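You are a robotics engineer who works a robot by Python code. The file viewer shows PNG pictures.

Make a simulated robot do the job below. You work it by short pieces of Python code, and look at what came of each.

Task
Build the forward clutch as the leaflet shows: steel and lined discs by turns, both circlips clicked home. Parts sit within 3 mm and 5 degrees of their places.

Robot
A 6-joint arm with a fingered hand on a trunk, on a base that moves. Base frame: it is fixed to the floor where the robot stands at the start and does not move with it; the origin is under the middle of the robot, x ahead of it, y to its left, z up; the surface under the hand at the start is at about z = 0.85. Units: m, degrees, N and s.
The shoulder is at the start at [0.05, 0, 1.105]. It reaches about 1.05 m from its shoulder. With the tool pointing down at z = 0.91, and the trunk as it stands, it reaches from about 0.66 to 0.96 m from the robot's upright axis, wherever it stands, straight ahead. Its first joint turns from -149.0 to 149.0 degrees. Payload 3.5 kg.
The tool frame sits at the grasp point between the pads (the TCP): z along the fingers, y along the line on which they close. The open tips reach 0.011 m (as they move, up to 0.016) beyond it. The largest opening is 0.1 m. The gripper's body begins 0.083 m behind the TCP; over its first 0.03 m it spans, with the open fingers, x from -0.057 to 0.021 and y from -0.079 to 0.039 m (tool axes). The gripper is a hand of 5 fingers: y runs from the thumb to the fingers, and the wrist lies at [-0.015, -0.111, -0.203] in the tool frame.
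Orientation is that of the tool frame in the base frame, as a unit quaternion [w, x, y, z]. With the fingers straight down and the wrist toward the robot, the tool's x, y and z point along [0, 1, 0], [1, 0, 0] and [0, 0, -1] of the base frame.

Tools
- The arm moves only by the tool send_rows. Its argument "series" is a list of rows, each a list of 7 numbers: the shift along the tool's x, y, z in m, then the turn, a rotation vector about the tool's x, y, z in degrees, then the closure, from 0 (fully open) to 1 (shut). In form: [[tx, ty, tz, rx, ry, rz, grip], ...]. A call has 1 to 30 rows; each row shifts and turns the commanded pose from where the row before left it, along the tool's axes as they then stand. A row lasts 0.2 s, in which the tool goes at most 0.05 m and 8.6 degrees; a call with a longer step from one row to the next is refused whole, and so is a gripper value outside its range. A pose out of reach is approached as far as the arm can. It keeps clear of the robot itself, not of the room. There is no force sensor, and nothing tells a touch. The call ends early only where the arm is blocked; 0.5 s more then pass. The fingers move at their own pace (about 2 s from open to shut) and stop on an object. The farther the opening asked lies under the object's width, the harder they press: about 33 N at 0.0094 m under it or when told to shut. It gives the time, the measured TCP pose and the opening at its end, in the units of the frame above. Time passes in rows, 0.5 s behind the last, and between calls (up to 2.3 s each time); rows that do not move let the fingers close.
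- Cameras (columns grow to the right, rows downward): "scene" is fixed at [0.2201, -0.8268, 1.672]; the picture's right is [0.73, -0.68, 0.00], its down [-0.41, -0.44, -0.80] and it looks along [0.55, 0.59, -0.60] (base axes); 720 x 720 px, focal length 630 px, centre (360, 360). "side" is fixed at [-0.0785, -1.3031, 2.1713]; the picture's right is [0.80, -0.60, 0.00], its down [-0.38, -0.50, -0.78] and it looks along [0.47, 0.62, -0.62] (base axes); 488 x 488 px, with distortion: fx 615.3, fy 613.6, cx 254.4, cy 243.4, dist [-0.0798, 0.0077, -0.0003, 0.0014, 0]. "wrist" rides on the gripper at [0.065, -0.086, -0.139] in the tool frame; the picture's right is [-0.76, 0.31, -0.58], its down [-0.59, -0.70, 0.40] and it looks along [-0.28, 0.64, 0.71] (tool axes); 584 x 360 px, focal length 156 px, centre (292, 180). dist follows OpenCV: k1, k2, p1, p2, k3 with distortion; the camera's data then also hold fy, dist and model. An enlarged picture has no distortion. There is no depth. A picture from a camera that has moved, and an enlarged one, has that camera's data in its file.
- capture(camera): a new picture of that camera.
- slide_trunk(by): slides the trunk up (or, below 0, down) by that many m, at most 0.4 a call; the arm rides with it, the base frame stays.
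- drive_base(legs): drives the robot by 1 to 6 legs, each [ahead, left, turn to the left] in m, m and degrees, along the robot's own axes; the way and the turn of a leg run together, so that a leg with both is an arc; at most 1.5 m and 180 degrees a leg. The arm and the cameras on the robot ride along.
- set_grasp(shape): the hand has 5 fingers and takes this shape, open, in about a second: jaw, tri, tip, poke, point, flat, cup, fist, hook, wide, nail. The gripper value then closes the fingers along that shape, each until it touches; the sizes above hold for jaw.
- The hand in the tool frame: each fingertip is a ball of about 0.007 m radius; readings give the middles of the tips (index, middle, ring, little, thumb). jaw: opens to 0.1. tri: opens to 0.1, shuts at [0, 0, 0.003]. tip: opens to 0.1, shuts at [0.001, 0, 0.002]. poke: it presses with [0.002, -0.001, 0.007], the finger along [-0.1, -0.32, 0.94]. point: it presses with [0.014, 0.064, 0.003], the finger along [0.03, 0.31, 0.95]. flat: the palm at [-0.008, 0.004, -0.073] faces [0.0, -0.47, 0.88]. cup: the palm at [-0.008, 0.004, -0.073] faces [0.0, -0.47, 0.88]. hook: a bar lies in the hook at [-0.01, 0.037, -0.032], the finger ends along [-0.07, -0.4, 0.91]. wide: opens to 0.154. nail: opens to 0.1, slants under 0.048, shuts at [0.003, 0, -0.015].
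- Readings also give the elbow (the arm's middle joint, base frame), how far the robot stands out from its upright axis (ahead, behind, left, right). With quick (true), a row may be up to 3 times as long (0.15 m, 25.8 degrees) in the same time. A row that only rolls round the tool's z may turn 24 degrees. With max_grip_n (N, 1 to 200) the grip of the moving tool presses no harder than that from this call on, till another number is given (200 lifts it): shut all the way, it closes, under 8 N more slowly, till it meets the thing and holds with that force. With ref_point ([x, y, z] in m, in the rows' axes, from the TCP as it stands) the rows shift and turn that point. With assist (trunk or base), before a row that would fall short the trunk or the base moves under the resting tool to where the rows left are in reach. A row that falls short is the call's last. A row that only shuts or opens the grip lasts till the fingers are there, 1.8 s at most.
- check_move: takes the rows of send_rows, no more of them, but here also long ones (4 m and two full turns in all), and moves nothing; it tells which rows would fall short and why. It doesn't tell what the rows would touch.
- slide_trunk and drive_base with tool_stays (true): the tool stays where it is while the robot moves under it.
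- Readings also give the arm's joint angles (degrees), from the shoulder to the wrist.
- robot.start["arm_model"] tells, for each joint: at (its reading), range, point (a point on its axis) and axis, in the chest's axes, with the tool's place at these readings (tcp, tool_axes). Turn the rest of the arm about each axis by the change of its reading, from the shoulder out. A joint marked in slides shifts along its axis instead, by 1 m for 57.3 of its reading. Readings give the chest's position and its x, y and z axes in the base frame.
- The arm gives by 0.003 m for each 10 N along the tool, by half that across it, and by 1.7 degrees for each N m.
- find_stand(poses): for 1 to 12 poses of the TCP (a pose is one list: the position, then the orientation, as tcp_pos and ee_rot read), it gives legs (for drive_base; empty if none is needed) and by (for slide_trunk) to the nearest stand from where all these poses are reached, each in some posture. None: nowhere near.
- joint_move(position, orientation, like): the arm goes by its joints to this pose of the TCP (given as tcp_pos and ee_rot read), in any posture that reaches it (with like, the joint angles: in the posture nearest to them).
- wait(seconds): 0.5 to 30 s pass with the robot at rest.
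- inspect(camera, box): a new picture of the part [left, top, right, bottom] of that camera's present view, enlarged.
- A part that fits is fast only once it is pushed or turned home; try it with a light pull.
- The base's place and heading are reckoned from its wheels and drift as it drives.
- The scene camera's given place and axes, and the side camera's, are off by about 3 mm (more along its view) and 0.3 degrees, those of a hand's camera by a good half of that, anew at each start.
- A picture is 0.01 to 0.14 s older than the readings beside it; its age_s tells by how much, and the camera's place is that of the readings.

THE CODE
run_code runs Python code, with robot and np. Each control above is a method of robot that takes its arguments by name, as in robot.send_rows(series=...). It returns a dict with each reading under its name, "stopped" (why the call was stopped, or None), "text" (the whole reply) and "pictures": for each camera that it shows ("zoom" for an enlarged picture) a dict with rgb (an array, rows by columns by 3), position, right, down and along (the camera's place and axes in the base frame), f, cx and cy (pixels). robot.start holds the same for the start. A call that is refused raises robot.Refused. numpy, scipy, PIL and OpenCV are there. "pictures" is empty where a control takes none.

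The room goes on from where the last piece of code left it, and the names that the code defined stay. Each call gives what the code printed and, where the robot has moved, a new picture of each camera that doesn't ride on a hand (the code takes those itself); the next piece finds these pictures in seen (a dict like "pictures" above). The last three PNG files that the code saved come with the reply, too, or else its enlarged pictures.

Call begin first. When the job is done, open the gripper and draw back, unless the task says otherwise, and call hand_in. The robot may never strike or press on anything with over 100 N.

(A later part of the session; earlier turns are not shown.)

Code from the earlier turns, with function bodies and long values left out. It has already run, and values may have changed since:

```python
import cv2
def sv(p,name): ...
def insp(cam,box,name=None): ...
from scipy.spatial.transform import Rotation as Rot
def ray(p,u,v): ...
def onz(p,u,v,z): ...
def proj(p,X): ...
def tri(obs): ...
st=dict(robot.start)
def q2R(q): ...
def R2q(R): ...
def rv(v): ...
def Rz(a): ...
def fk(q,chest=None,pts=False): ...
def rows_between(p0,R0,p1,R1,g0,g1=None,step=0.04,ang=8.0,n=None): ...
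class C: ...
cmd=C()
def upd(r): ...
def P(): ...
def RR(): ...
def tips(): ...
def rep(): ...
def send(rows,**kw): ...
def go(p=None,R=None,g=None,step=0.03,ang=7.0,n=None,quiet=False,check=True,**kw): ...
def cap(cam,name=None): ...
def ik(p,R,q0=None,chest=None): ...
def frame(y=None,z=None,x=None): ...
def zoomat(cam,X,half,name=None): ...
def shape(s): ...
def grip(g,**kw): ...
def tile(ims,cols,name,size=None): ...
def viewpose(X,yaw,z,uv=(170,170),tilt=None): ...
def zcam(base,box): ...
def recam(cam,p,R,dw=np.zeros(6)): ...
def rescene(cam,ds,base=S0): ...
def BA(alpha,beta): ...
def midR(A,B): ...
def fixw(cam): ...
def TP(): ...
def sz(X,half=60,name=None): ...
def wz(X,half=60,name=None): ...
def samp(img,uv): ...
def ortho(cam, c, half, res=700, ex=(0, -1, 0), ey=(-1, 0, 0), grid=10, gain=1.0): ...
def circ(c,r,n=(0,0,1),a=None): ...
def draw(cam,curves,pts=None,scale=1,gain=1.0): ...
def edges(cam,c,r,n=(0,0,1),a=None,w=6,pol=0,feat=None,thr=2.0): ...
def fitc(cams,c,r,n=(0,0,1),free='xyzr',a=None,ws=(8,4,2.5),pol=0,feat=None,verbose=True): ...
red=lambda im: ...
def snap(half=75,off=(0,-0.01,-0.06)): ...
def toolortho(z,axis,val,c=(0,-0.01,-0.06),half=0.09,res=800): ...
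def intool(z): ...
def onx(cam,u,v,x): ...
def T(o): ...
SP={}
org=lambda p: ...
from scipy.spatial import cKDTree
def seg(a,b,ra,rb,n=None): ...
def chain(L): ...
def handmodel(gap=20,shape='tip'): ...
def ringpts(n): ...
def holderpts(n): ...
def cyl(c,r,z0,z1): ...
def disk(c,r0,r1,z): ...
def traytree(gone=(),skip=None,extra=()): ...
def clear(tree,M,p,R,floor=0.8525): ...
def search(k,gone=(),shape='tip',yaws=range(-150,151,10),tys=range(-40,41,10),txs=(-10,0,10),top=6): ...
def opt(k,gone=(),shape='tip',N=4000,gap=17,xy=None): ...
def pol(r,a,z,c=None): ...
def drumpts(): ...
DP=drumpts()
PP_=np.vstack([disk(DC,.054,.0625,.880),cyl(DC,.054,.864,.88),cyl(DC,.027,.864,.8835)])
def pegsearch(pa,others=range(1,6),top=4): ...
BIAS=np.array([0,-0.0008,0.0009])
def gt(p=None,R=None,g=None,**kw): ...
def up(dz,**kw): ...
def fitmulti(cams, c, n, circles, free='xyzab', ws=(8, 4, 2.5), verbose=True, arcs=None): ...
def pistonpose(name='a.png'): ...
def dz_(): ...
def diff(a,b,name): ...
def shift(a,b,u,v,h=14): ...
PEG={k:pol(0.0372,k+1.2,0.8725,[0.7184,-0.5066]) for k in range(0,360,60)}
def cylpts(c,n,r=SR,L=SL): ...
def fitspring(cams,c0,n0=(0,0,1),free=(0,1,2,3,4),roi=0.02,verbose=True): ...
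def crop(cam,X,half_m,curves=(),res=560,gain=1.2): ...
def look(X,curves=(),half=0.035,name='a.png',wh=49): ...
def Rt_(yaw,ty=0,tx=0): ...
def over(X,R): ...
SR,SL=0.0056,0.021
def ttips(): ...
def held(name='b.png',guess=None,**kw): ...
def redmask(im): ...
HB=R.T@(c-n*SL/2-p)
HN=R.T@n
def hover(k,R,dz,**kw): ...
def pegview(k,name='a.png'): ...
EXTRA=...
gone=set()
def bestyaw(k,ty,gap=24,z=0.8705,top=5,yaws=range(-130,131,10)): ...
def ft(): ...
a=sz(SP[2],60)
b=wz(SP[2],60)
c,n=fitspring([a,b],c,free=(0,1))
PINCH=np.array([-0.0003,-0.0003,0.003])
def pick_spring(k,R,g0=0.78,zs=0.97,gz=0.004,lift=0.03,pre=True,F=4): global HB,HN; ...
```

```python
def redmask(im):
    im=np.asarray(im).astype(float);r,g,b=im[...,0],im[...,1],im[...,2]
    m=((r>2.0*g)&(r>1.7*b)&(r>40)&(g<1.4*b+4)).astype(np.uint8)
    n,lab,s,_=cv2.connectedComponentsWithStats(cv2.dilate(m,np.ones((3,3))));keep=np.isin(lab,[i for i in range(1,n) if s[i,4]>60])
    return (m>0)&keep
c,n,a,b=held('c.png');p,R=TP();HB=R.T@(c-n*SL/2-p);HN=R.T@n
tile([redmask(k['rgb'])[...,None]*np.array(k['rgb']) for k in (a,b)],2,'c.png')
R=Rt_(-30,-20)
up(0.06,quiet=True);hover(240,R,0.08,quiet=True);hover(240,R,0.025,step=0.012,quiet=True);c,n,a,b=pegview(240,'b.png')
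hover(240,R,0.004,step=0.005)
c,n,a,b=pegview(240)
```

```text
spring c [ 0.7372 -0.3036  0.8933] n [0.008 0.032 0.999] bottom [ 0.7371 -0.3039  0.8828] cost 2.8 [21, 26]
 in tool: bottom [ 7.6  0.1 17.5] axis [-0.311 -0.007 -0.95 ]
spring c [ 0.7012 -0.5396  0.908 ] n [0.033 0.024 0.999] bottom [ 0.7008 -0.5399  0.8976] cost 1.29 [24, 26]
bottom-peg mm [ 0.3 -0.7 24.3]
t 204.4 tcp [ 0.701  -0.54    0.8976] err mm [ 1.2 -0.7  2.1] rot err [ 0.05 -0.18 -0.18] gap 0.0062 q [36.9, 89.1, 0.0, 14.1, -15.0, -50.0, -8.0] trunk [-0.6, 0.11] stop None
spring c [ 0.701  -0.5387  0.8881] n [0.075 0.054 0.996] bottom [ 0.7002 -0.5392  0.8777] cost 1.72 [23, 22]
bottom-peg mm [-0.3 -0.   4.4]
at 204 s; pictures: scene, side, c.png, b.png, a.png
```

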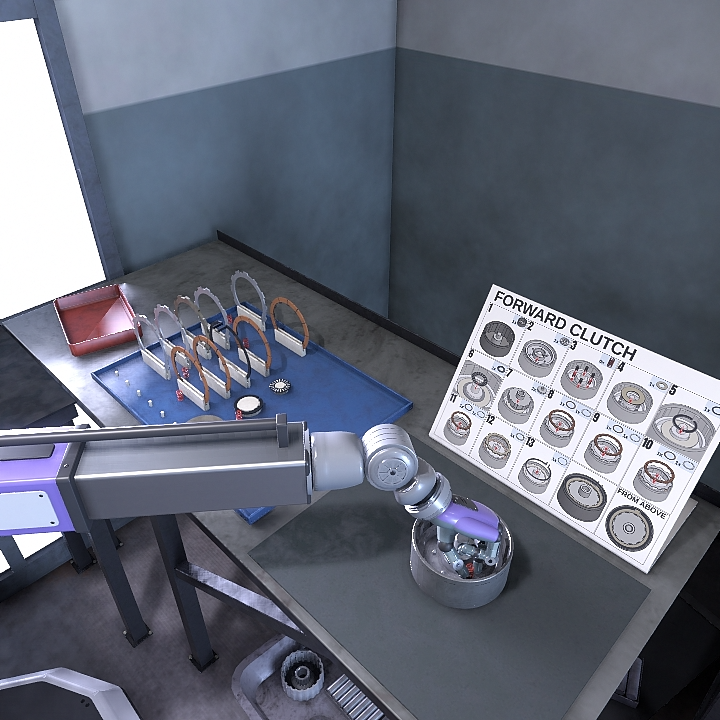

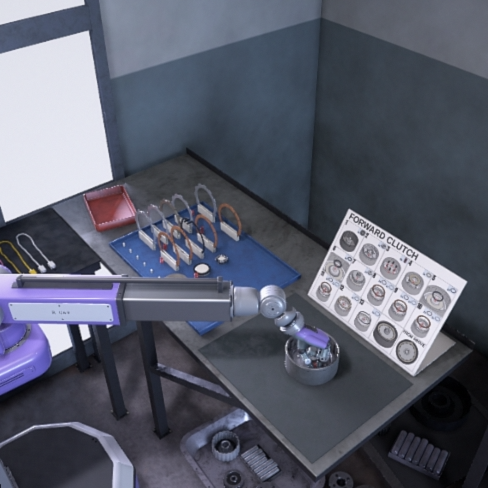

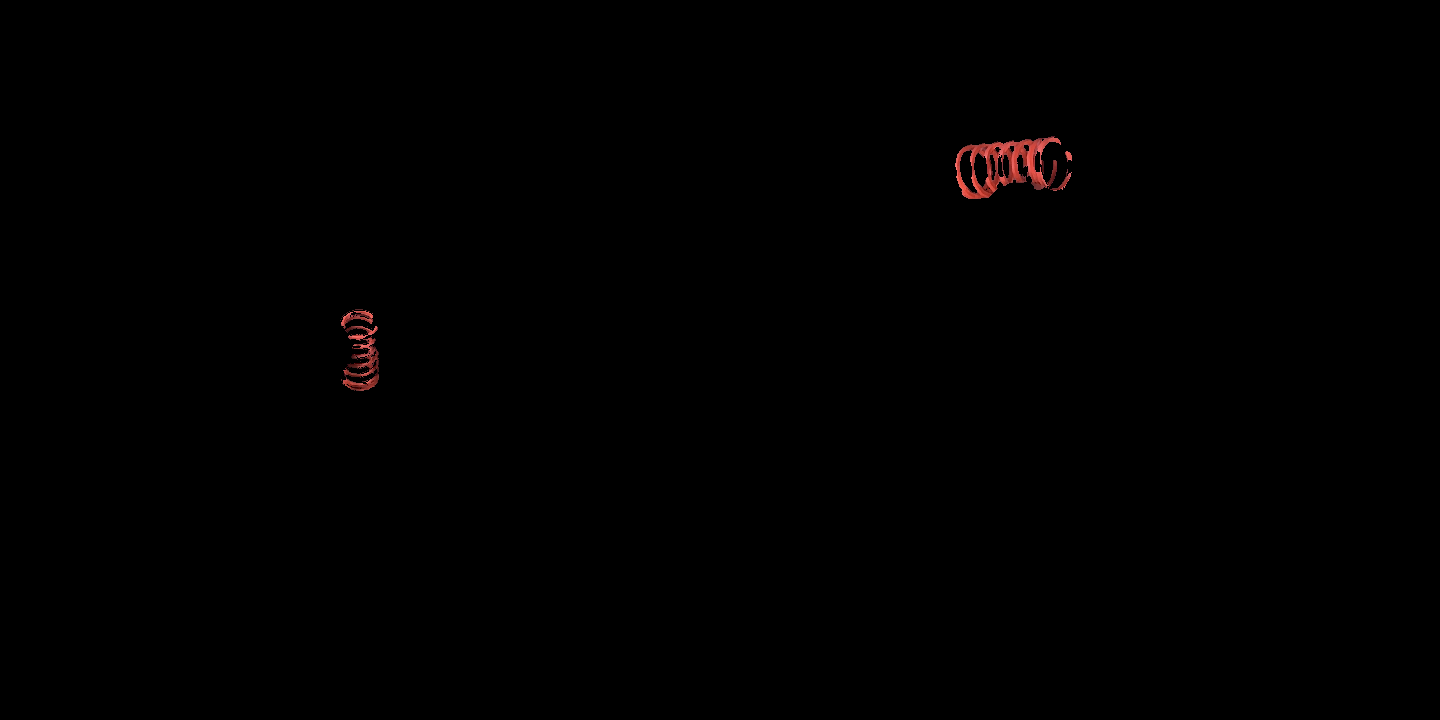

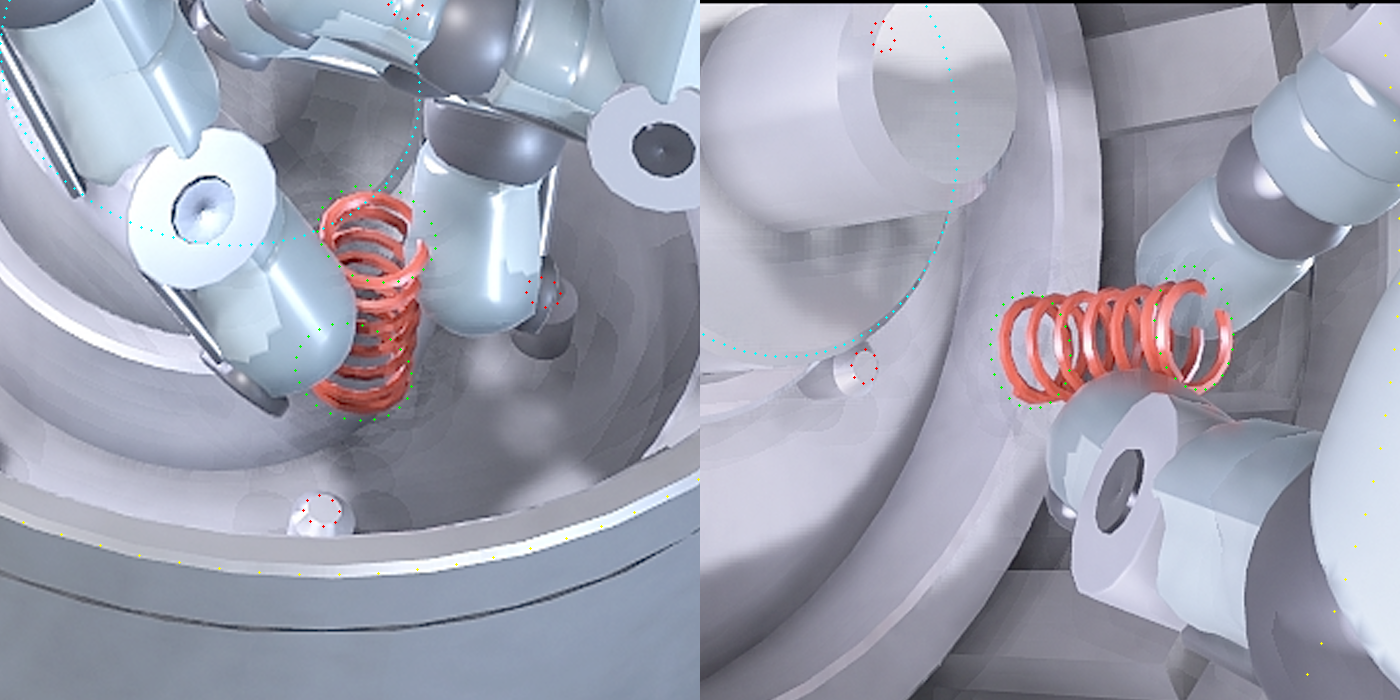

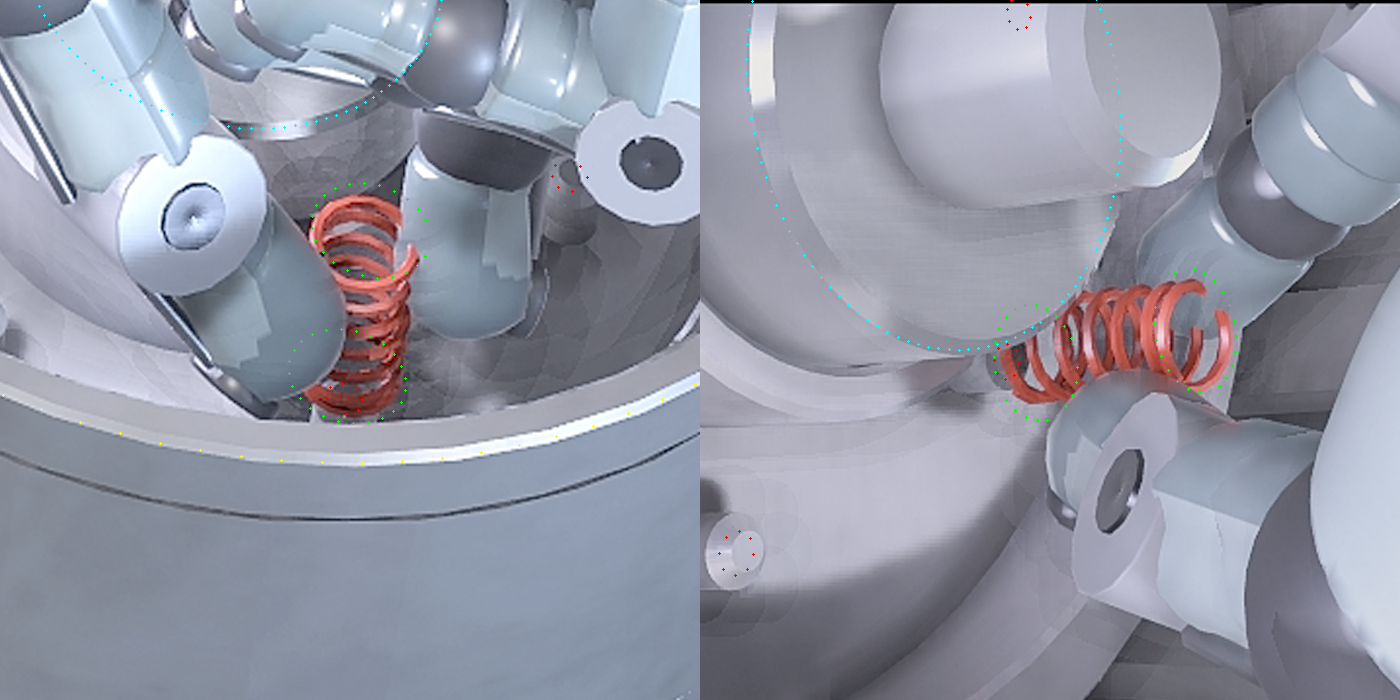

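```python
def release_spring(k,g=0.78):
    grip(g+0.04,max_grip_n=4);print(ft())
    grip(g,max_grip_n=15);print(ft())
    for i in range(6):
        f=np.array(ft())
        if f[0,1]>15.5 and f[1,1]<-16: break
        upd(robot.wait(seconds=1));print(ft())
    else: raise RuntimeError('not open')
    X=PEG[k]+[0,0,.008] if np.ndim(k)==0 else k
    a,b=look(X,name=None);ims=[crop(x,X,0.03,gain=1.5) for x in(a,b)]
    up(0.018,step=0.004,quiet=True)
    a,b=look(X,name=None);ims+=[crop(x,X,0.03,gain=1.5) for x in(a,b)];tile(ims,2,'b.png')
go(cmd.p-cmd.R[:,1]*0.0004+[0,0,-0.011],step=0.0015)
c,n,a,b=pegview(240)
release_spring(240)
```

```text
t 206.2 tcp [ 0.6994 -0.5403  0.8867] err mm [-0.  -1.2  2.2] rot err [ 0.05 -0.18 -0.18] gap 0.0062 q [37.0, 88.3, 0.0, 14.1, -15.1, -49.2, -7.7] trunk [-0.6, 0.11] stop None
spring c [ 0.7    -0.539   0.8777] n [0.096 0.041 0.995] bottom [ 0.699  -0.5394  0.8672] cost 0.2 [21, 20]
bottom-peg mm [-1.5 -0.2 -6.1]
[[1.2, 15.6, 2.7], [0.0, -16.9, 3.4]]
[[1.3, 17.4, 2.3], [-0.1, -17.4, 3.0]]
at 209 s; pictures: scene, side, a.png, b.png
```

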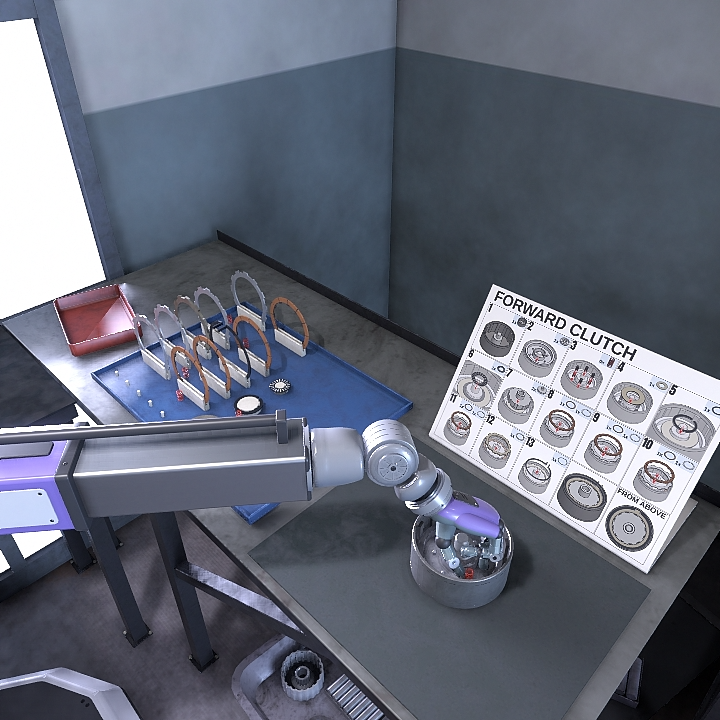

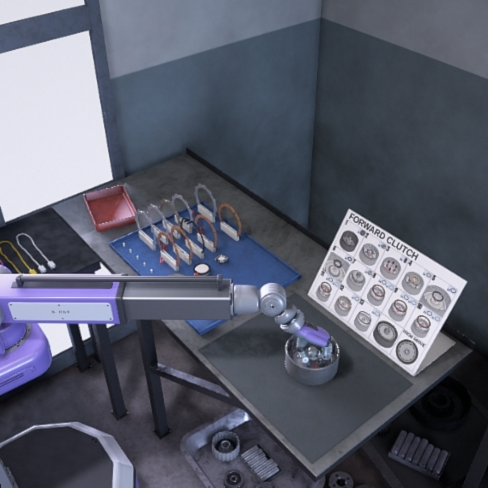

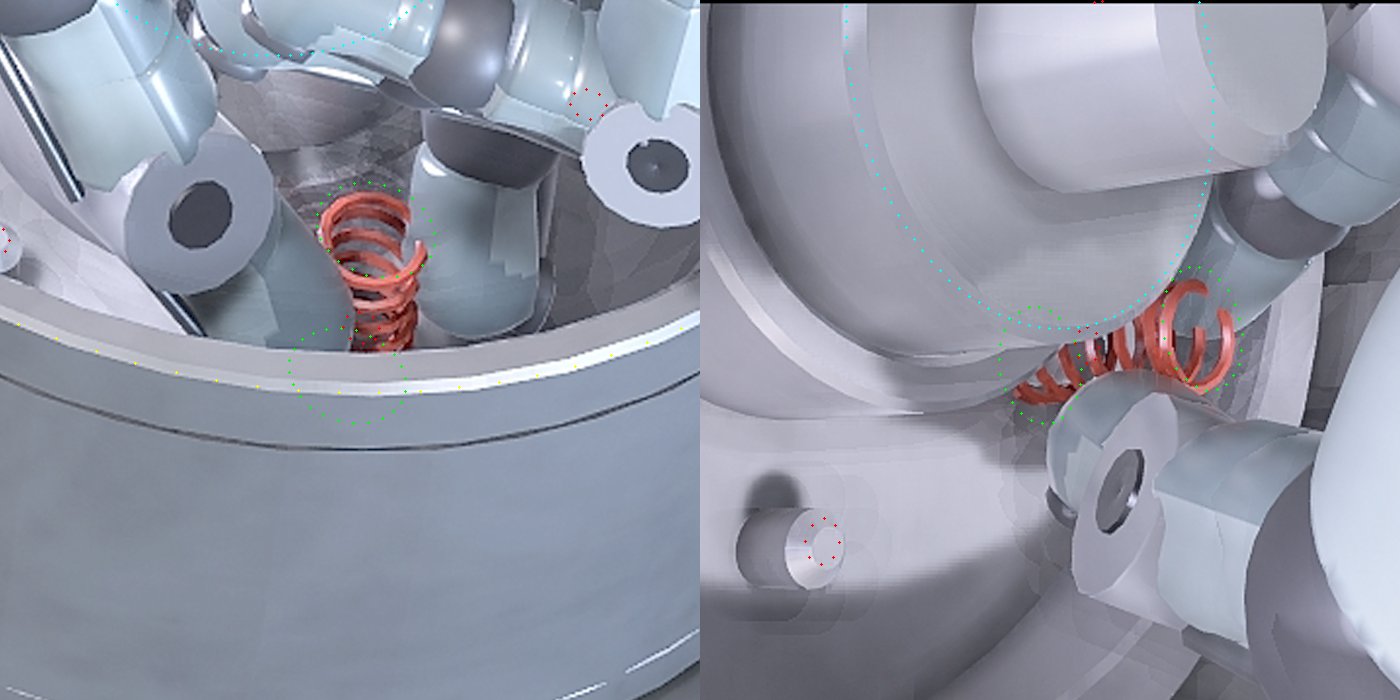

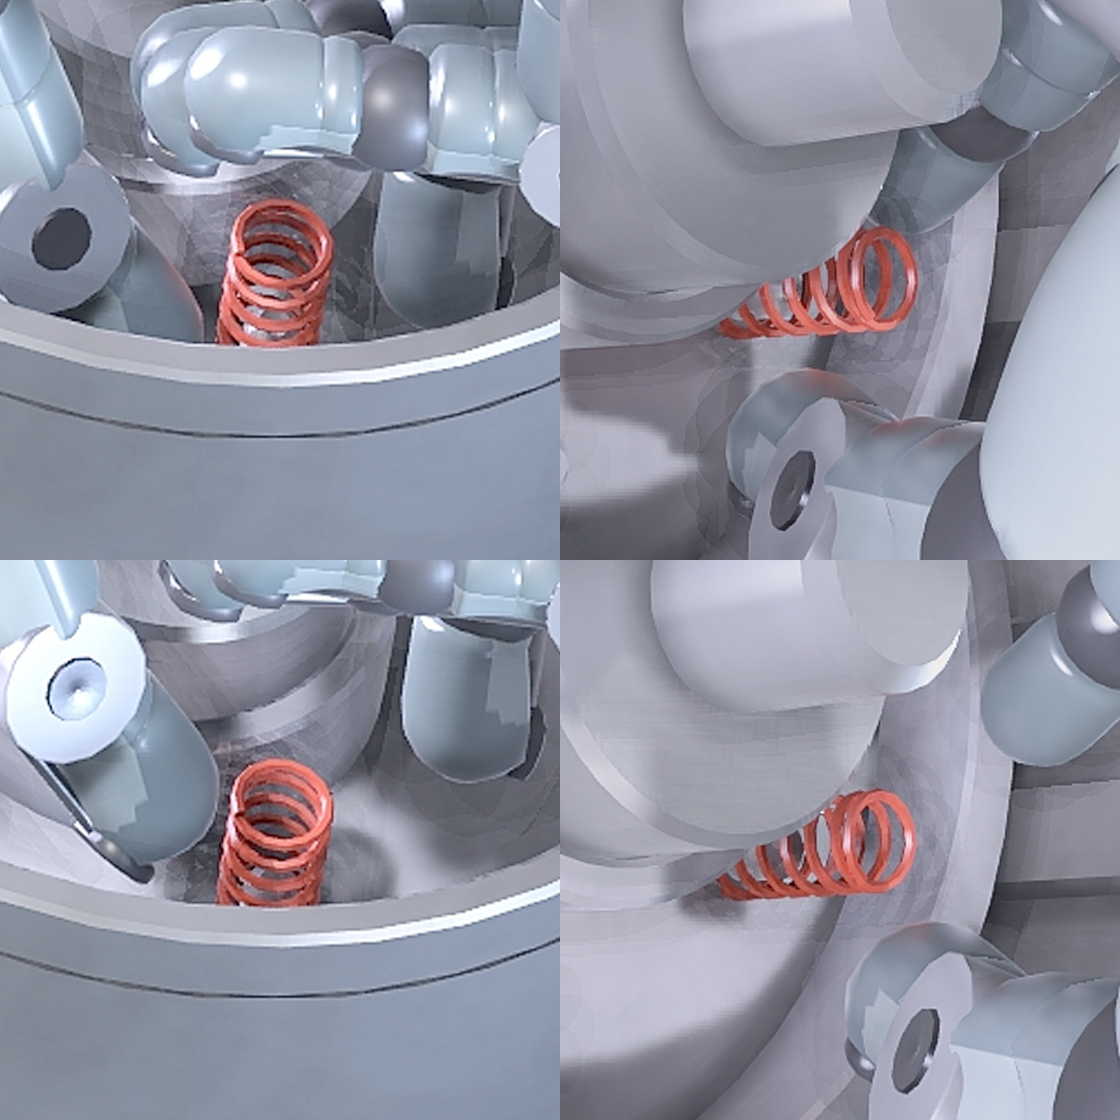

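```python
up(0.03,step=0.01,quiet=True);up(0.07,quiet=True)
del SP[1]
for ty in(-10,-7,-5,0):
    print(ty,[(o[0],o[1]) for o in bestyaw(2,ty,yaws=range(-100,131,5))])
tr=traytree(gone,2,EXTRA);M=handmodel(24);R=Rt_(-50,-10);p=over([*SP[2][:2],.8695],R);X=p+M[:,:3]@R.T;dd=tr.query(X)[0]-M[:,3]
for i in np.argsort(dd)[:5]: print(M[i]*1000,dd[i]*1000,tr.data[tr.query(X[i])[1]])
```

```text
-10 [(3.8, -55), (4.0, -50), (2.4, -45), (2.5, 95), (4.0, 100), (5.5, 105), (7.1, 110)]
-7 [(5.3, -60), (5.5, -55), (4.0, -50), (2.4, -45), (2.5, 95), (4.1, 100), (5.6, 105)]
-5 [(2.2, -80), (2.3, -75), (2.3, -70), (4.1, -65), (7.1, -60), (5.5, -55), (4.0, -50), (2.4, -45), (2.6, 95), (4.1, 100), (5.6, 105)]
0 [(2.5, -80), (4.0, -75), (5.5, -70), (6.9, -65), (7.1, -60), (5.5, -55), (4.0, -50), (2.4, -45), (2.7, 95), (4.2, 100)]
[ 1.  19.   3.5  7. ] 3.6839760186156694 [ 0.6801 -0.0188  0.866 ]
[  65.  -86. -139.   18.] 3.8010384349066206 [0.6777 0.1077 0.9767]
[ 1.6667 19.8333 -1.6667  7.    ] 4.944463768342529 [ 0.6801 -0.0188  0.866 ]
[  0.  -38.3 -49.   11. ] 6.965099460942547 [0.6342 0.0373 0.9189]
[  0.  -38.3 -49.   11. ] 6.965099460942547 [0.6342 0.0373 0.9189]
at 211 s; pictures: scene, side
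```

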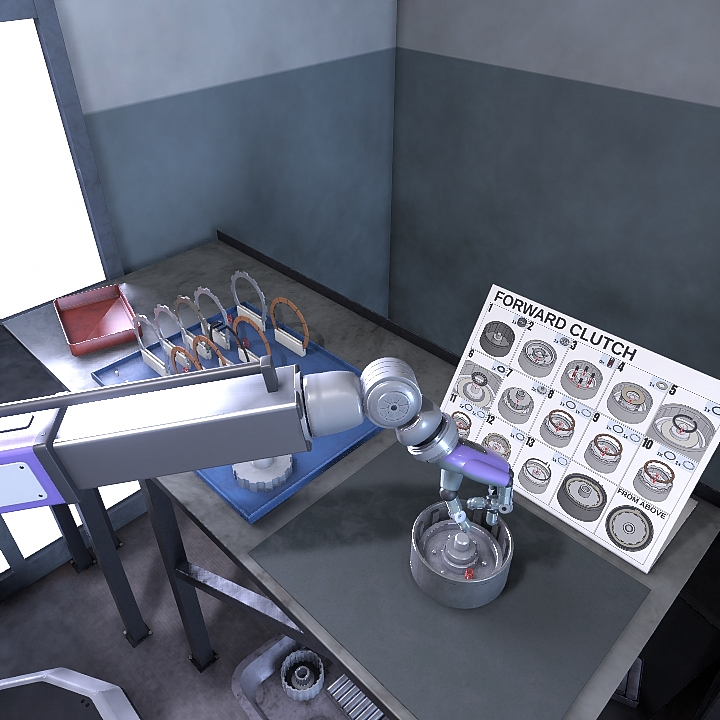

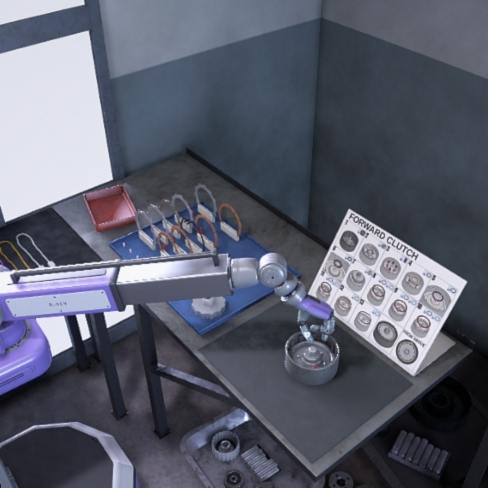

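```python
def pathclear(p1,R1,tr,M,p0=None,R0=None):
    p0=cmd.p+BIAS if p0 is None else p0;R0=cmd.R if R0 is None else R0
    w=Rot.from_matrix(R0.T@R1).as_rotvec();n=int(max(np.linalg.norm(p1-p0)/.004,np.linalg.norm(w)/.03))+2
    return min(clear(tr,M,p0+(p1-p0)*t,R0@Rot.from_rotvec(w*t).as_matrix()) for t in np.linspace(0,1,n))*1000
def sg(p,R=None,skip=None,mn=3,gap=24,M=None,**kw):
    R=cmd.R if R is None else R;p=np.array(p,float)
    cl=pathclear(p,R,traytree(gone,skip,EXTRA),handmodel(gap) if M is None else M)
    if cl<mn: raise RuntimeError('clearance %.1f'%cl)
    kw.setdefault('quiet',True);return gt(p,R,**kw)
def pick_spring(k,R,g0=0.78,zs=1.01,gz=0.004,lift=0.03,pre=True,F=4,gap=24,mn=3):
    top=SP[k][2]
    if pre: sg(over([*SP[k][:2],zs],R),R,g=g0,max_grip_n=15)
    sg(over([*SP[k][:2],top+0.018],R),R,step=0.015,skip=k,gap=gap,mn=mn)
    a,b=look(SP[k],name=None);c,n=fitspring([a,b],SP[k]-[0,0,SL/2],free=(0,1))
    assert np.linalg.norm(c[:2]-SP[k][:2])<0.003
    gt(over([c[0],c[1],top-gz],R),R,step=0.006,quiet=True)
    b=wz(SP[k],49);cw,_=fitspring([b],c,free=(0,1),verbose=False);p,Rm=TP()
    cm=(cw+c)/2;e=p+Rm@PINCH-[cm[0],cm[1],top-gz];print('pinch err',(e*1000).round(1),'wrist-vs-both',((cw-c)*1000).round(1),ft())
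    if np.linalg.norm(e)>0.0008: go(cmd.p-e*0.7,quiet=True)
    grip(0.85,max_grip_n=F);ims=[crop(wz(SP[k],49),SP[k],0.025)]
    grip(0.95);upd(robot.wait(seconds=1));print(ft(),st['finger_gap']);ims.append(crop(wz(SP[k],49),SP[k],0.025));tile(ims,2,'b.png',400)
    up(lift,step=0.008,quiet=True);print(ft(),st['finger_gap'])
    global HB,HN
    c,n,a,b=held('a.png');p,R=TP();HB=R.T@(c-n*SL/2-p);HN=R.T@n
PINCH=np.array([0.0005,-0.0003,0.003])
pick_spring(2,Rt_(-58,-6))
```

```text
spring c [ 0.6606 -0.0128  0.863 ] n [0. 0. 1.] bottom [ 0.6606 -0.0128  0.8525] cost 3.36 [18, 32]
pinch err [-0.4  0.7 -0.1] wrist-vs-both [-0.6 -1.5  0. ] [[1.3, 17.4, 2.3], [0.2, -18.9, 2.8]]
[[1.1, 13.9, 3.2], [-0.3, -7.9, 3.8]] 0.0141
[[1.1, 13.9, 3.2], [-0.1, -8.1, 2.3]] 0.0155
spring c [ 0.6637 -0.0171  0.8938] n [-0.031 -0.041  0.999] bottom [ 0.664  -0.0167  0.8833] cost 0.43 [15, 22]
 in tool: bottom [ 3.5  4.5 19.5] axis [-0.151  0.019 -0.988]
at 225 s; pictures: scene, side, b.png, a.png
```

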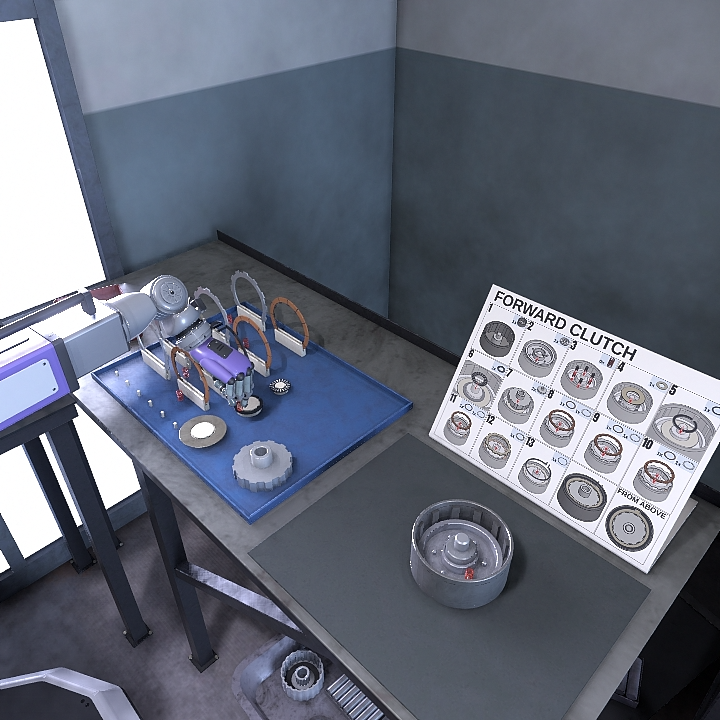

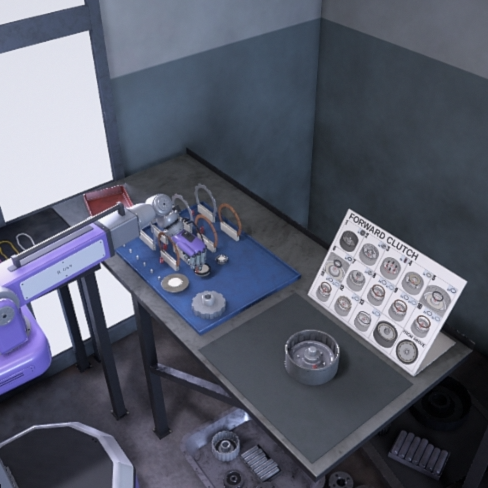

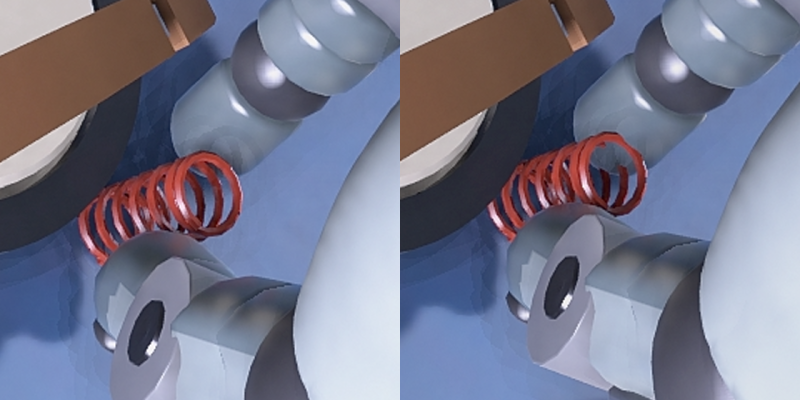

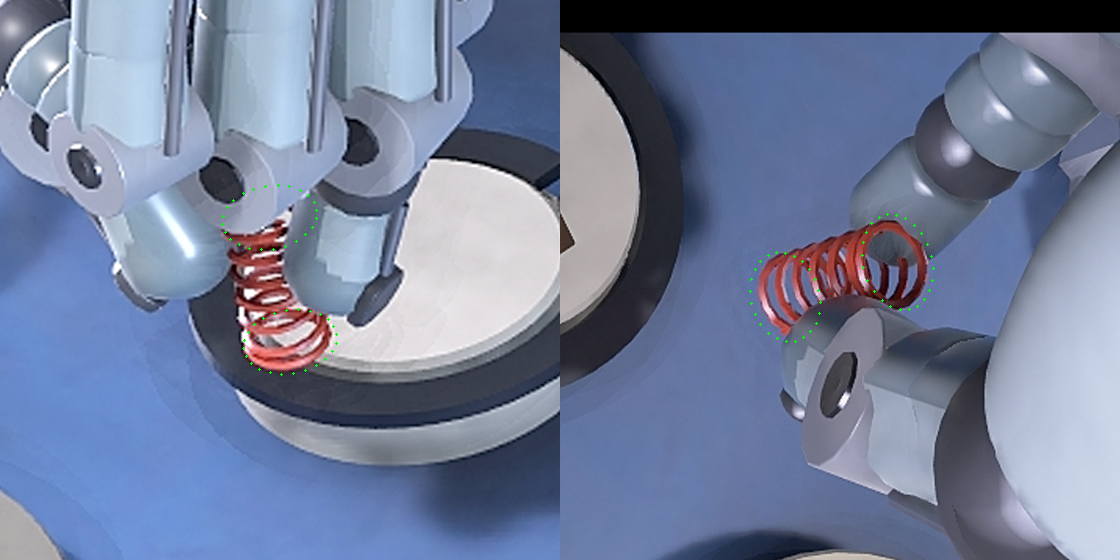

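```python
DONE=[240]
def pegtree(): return cKDTree(np.vstack([DP,PP_]+[cyl(PEG[k],.006,.864,.887) for k in DONE]))
def pegplan(k,top=6):
    tr=pegtree();M=handmodel(22);out=[];ty0=np.degrees(np.arcsin(HN[0]))
    for yaw in range(-140,61,4):
        for dt in(-4,-2,0,2,4):
            R=Rt_(yaw,ty0+dt);p=PEG[k]-[0,0,.0065]-R@HB;cl=min(clear(tr,M,p+[0,0,h],R) for h in(0,.01,.02))*1000
            if cl>0.5:
                q,m,c=ik(p,R,[40,92,0,15,0,-60,0]);q2,m2,c=ik(p+[0,0,.07],R,q)
                if min(m.min(),m2.min())>0.25 and q[5]>-102: out.append((round(float(cl-abs(dt)*.15),1),yaw,round(float(ty0+dt),1),round(float(q[3]),1),int(q[5])))
    return sorted(out,reverse=True)[:top]
print(pegplan(0));print(pegplan(60));print(pegplan(120))
```

```text
[(3.9, -80, -8.7, 18.4, -72), (3.8, -76, -8.7, 18.0, -70), (3.4, -76, -10.7, 18.3, -71), (2.5, -72, -10.7, 17.9, -68), (2.2, -72, -8.7, 17.6, -67), (2.2, -76, -6.7, 17.6, -68)]
[(3.9, -20, -8.7, 13.6, -50), (3.8, -16, -8.7, 13.7, -51), (3.4, -16, -10.7, 13.5, -50), (3.2, -20, -10.7, 13.5, -50), (3.1, -24, -8.7, 13.6, -50), (2.6, -12, -10.7, 13.6, -51)]
[(4.0, 40, -8.7, 16.5, -78), (3.8, 44, -8.7, 17.0, -81), (3.3, 44, -10.7, 16.5, -79), (3.1, 40, -10.7, 16.1, -76), (3.1, 36, -8.7, 16.1, -76), (2.6, 48, -10.7, 17.0, -82)]
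at 225 s; pictures: none, as the robot has not moved
```

```python
def to_peg(k,R):
    sg([cmd.p[0],cmd.p[1],1.02],gap=20,mn=2,skip=CUR)
    sg(PEG[k]+[0,0,0.12]-R@HB,R,skip=CUR);hover(k,R,0.06,quiet=True);hover(k,R,0.025,step=0.012,quiet=True);c,n,a,b=pegview(k,'b.png')
    hover(k,R,0.004,step=0.005)
    p,Rm=TP();print('by hand pose',((p+Rm@HB-PEG[k])*1000).round(1),ft())
    return pegview(k)
CUR=2
c,n,a,b=to_peg(0,Rt_(-78,-8.7))
```

```text
spring c [ 0.756  -0.5078  0.9067] n [-0.021 -0.059  0.998] bottom [ 0.7563 -0.5072  0.8962] cost 0.4 [20, 29]
bottom-peg mm [ 0.7 -1.4 22.9]
t 235.2 tcp [ 0.7547 -0.5028  0.9001] err mm [ 0.6 -2.1  3.8] rot err [ 0.24 -0.03  0.18] gap 0.0077 q [29.4, 89.9, 0.0, 18.1, -33.7, -72.0, 51.2] trunk [-0.6, 0.11] stop None
by hand pose [ 0.3 -0.2  5. ] [[1.1, 13.9, 3.2], [0.6, -7.2, 2.5]]
spring c [ 0.7565 -0.5067  0.8877] n [-0.02  -0.033  0.999] bottom [ 0.7567 -0.5064  0.8772] cost 0.09 [21, 25]
bottom-peg mm [ 1.1 -0.6  3.9]
at 235 s; pictures: scene, side, b.png, a.png
```

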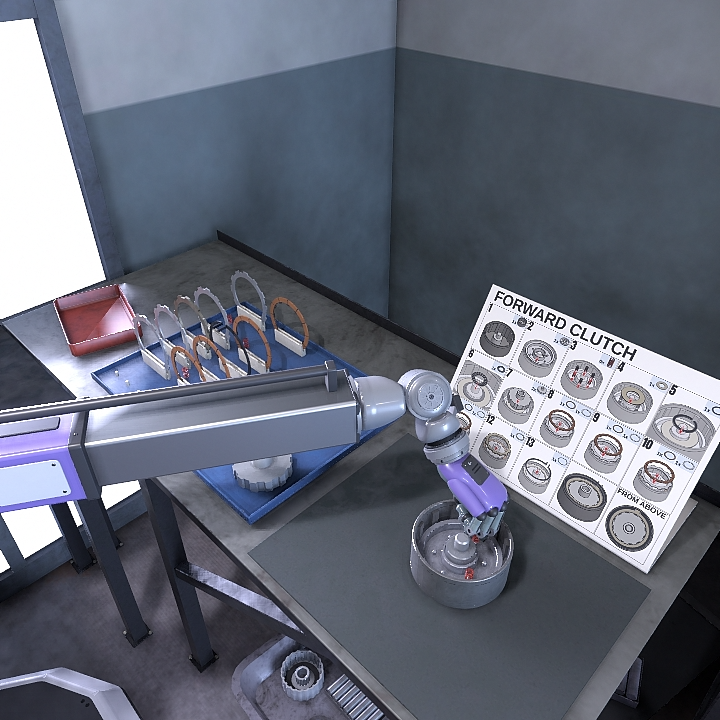

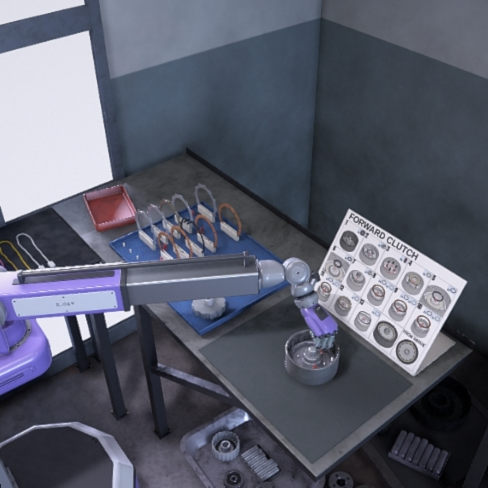

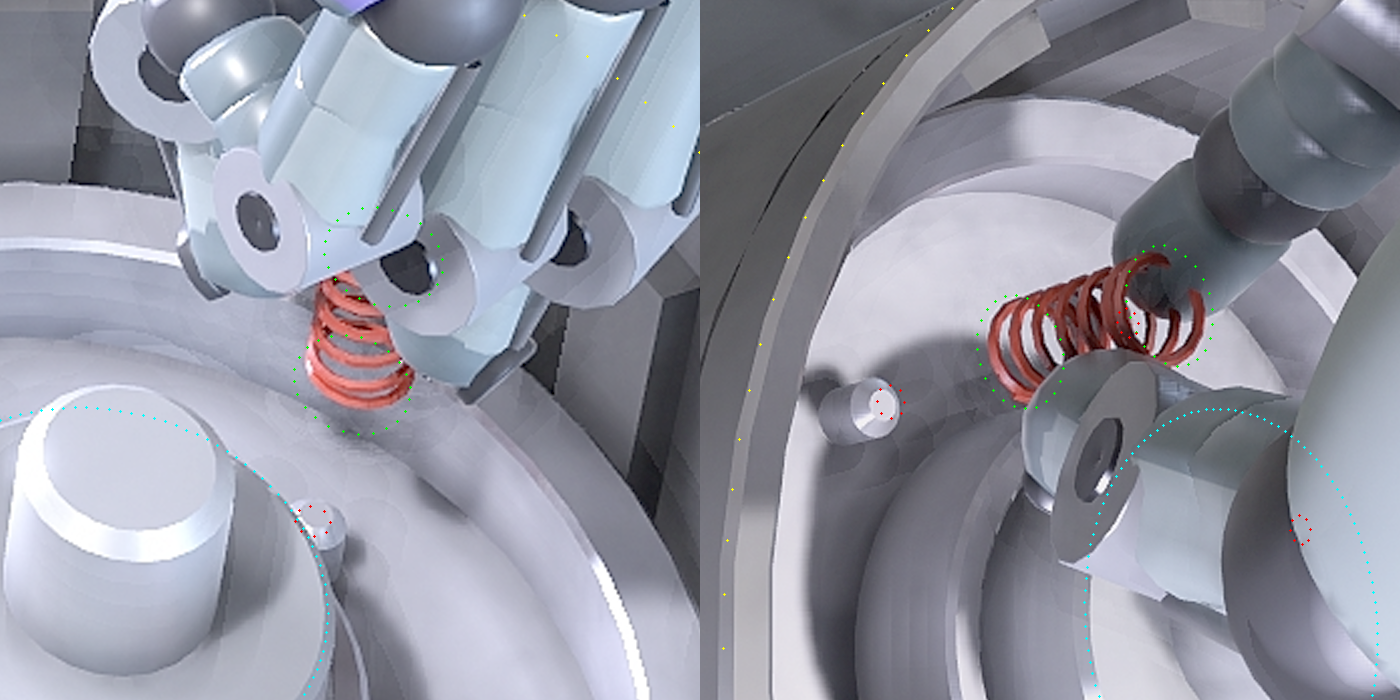

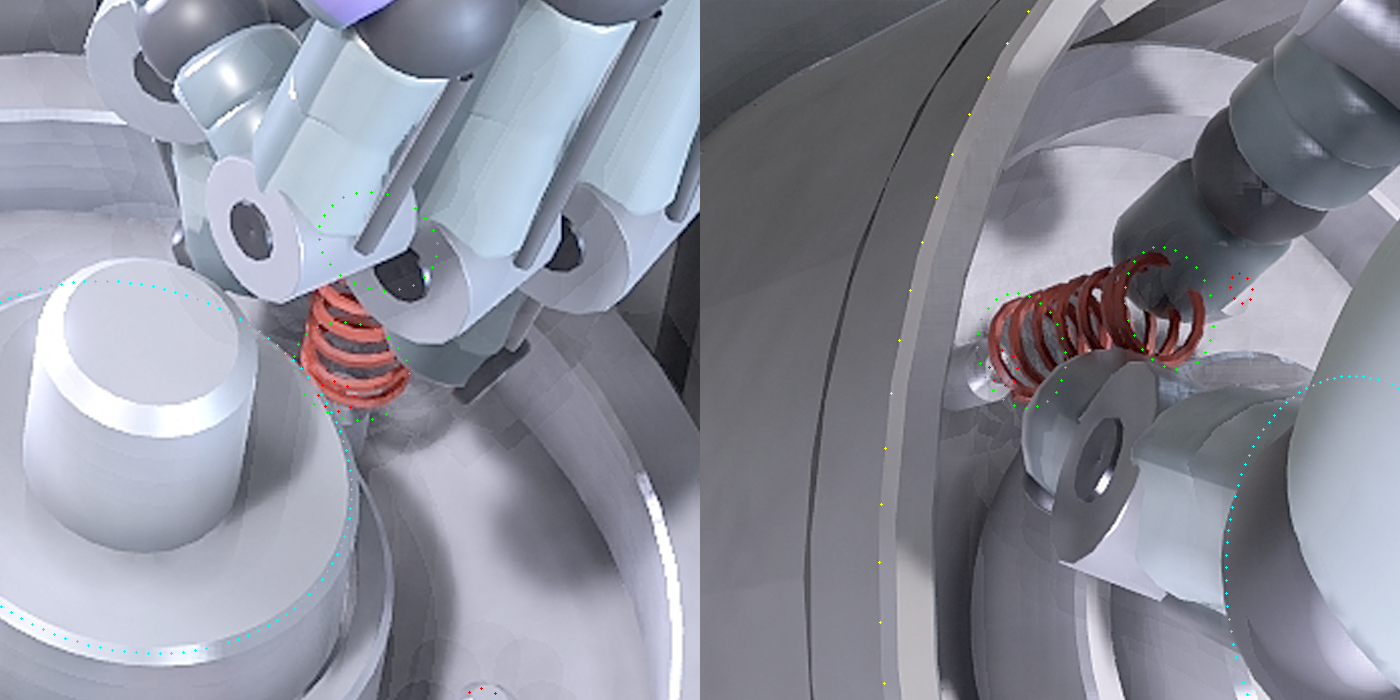

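```python
def release_spring(k,g=0.77,lift=0.018):
    grip(0.84,max_grip_n=4);print(ft())
    dy=HB[1]*0.7
    go(cmd.p+cmd.R[:,1]*dy,g=g,n=2,max_grip_n=15,quiet=True);grip(g);print(ft())
    for i in range(6):
        f=np.array(ft())
        if f[0,1]>16 and f[1,1]<-16: break
        upd(robot.wait(seconds=1));print(ft())
    else: raise RuntimeError('not open')
    X=PEG[k]+[0,0,.008] if np.ndim(k)==0 else k
    a,b=look(X,name=None);ims=[crop(x,X,0.03,gain=1.5,res=450) for x in(a,b)]
    up(lift,step=0.004,quiet=True)
    a,b=look(X,name=None);ims+=[crop(x,X,0.03,gain=1.5,res=450) for x in(a,b)];tile(ims,4,'b.png')
go(cmd.p+[-0.0007,0.0004,-0.002],n=2,quiet=True);up(-0.0095,step=0.0015)
c,n,a,b=pegview(0)
release_spring(0)
```

```text
t 237.6 tcp [ 0.7528 -0.5026  0.8873] err mm [-0.6 -2.3  2.5] rot err [ 0.24 -0.03  0.18] gap 0.0076 q [29.4, 89.0, 0.0, 18.1, -33.9, -71.2, 51.7] trunk [-0.6, 0.11] stop None
spring c [ 0.7562 -0.5065  0.8768] n [-0.032  0.012  0.999] bottom [ 0.7565 -0.5066  0.8663] cost 0.0 [10, 21]
bottom-peg mm [ 0.9 -0.8 -7. ]
[[0.9, 16.0, 2.9], [0.1, -15.9, 2.5]]
[[-0.2, 17.9, 3.2], [-1.4, -19.0, 1.8]]
at 242 s; pictures: scene, side, a.png, b.png
```

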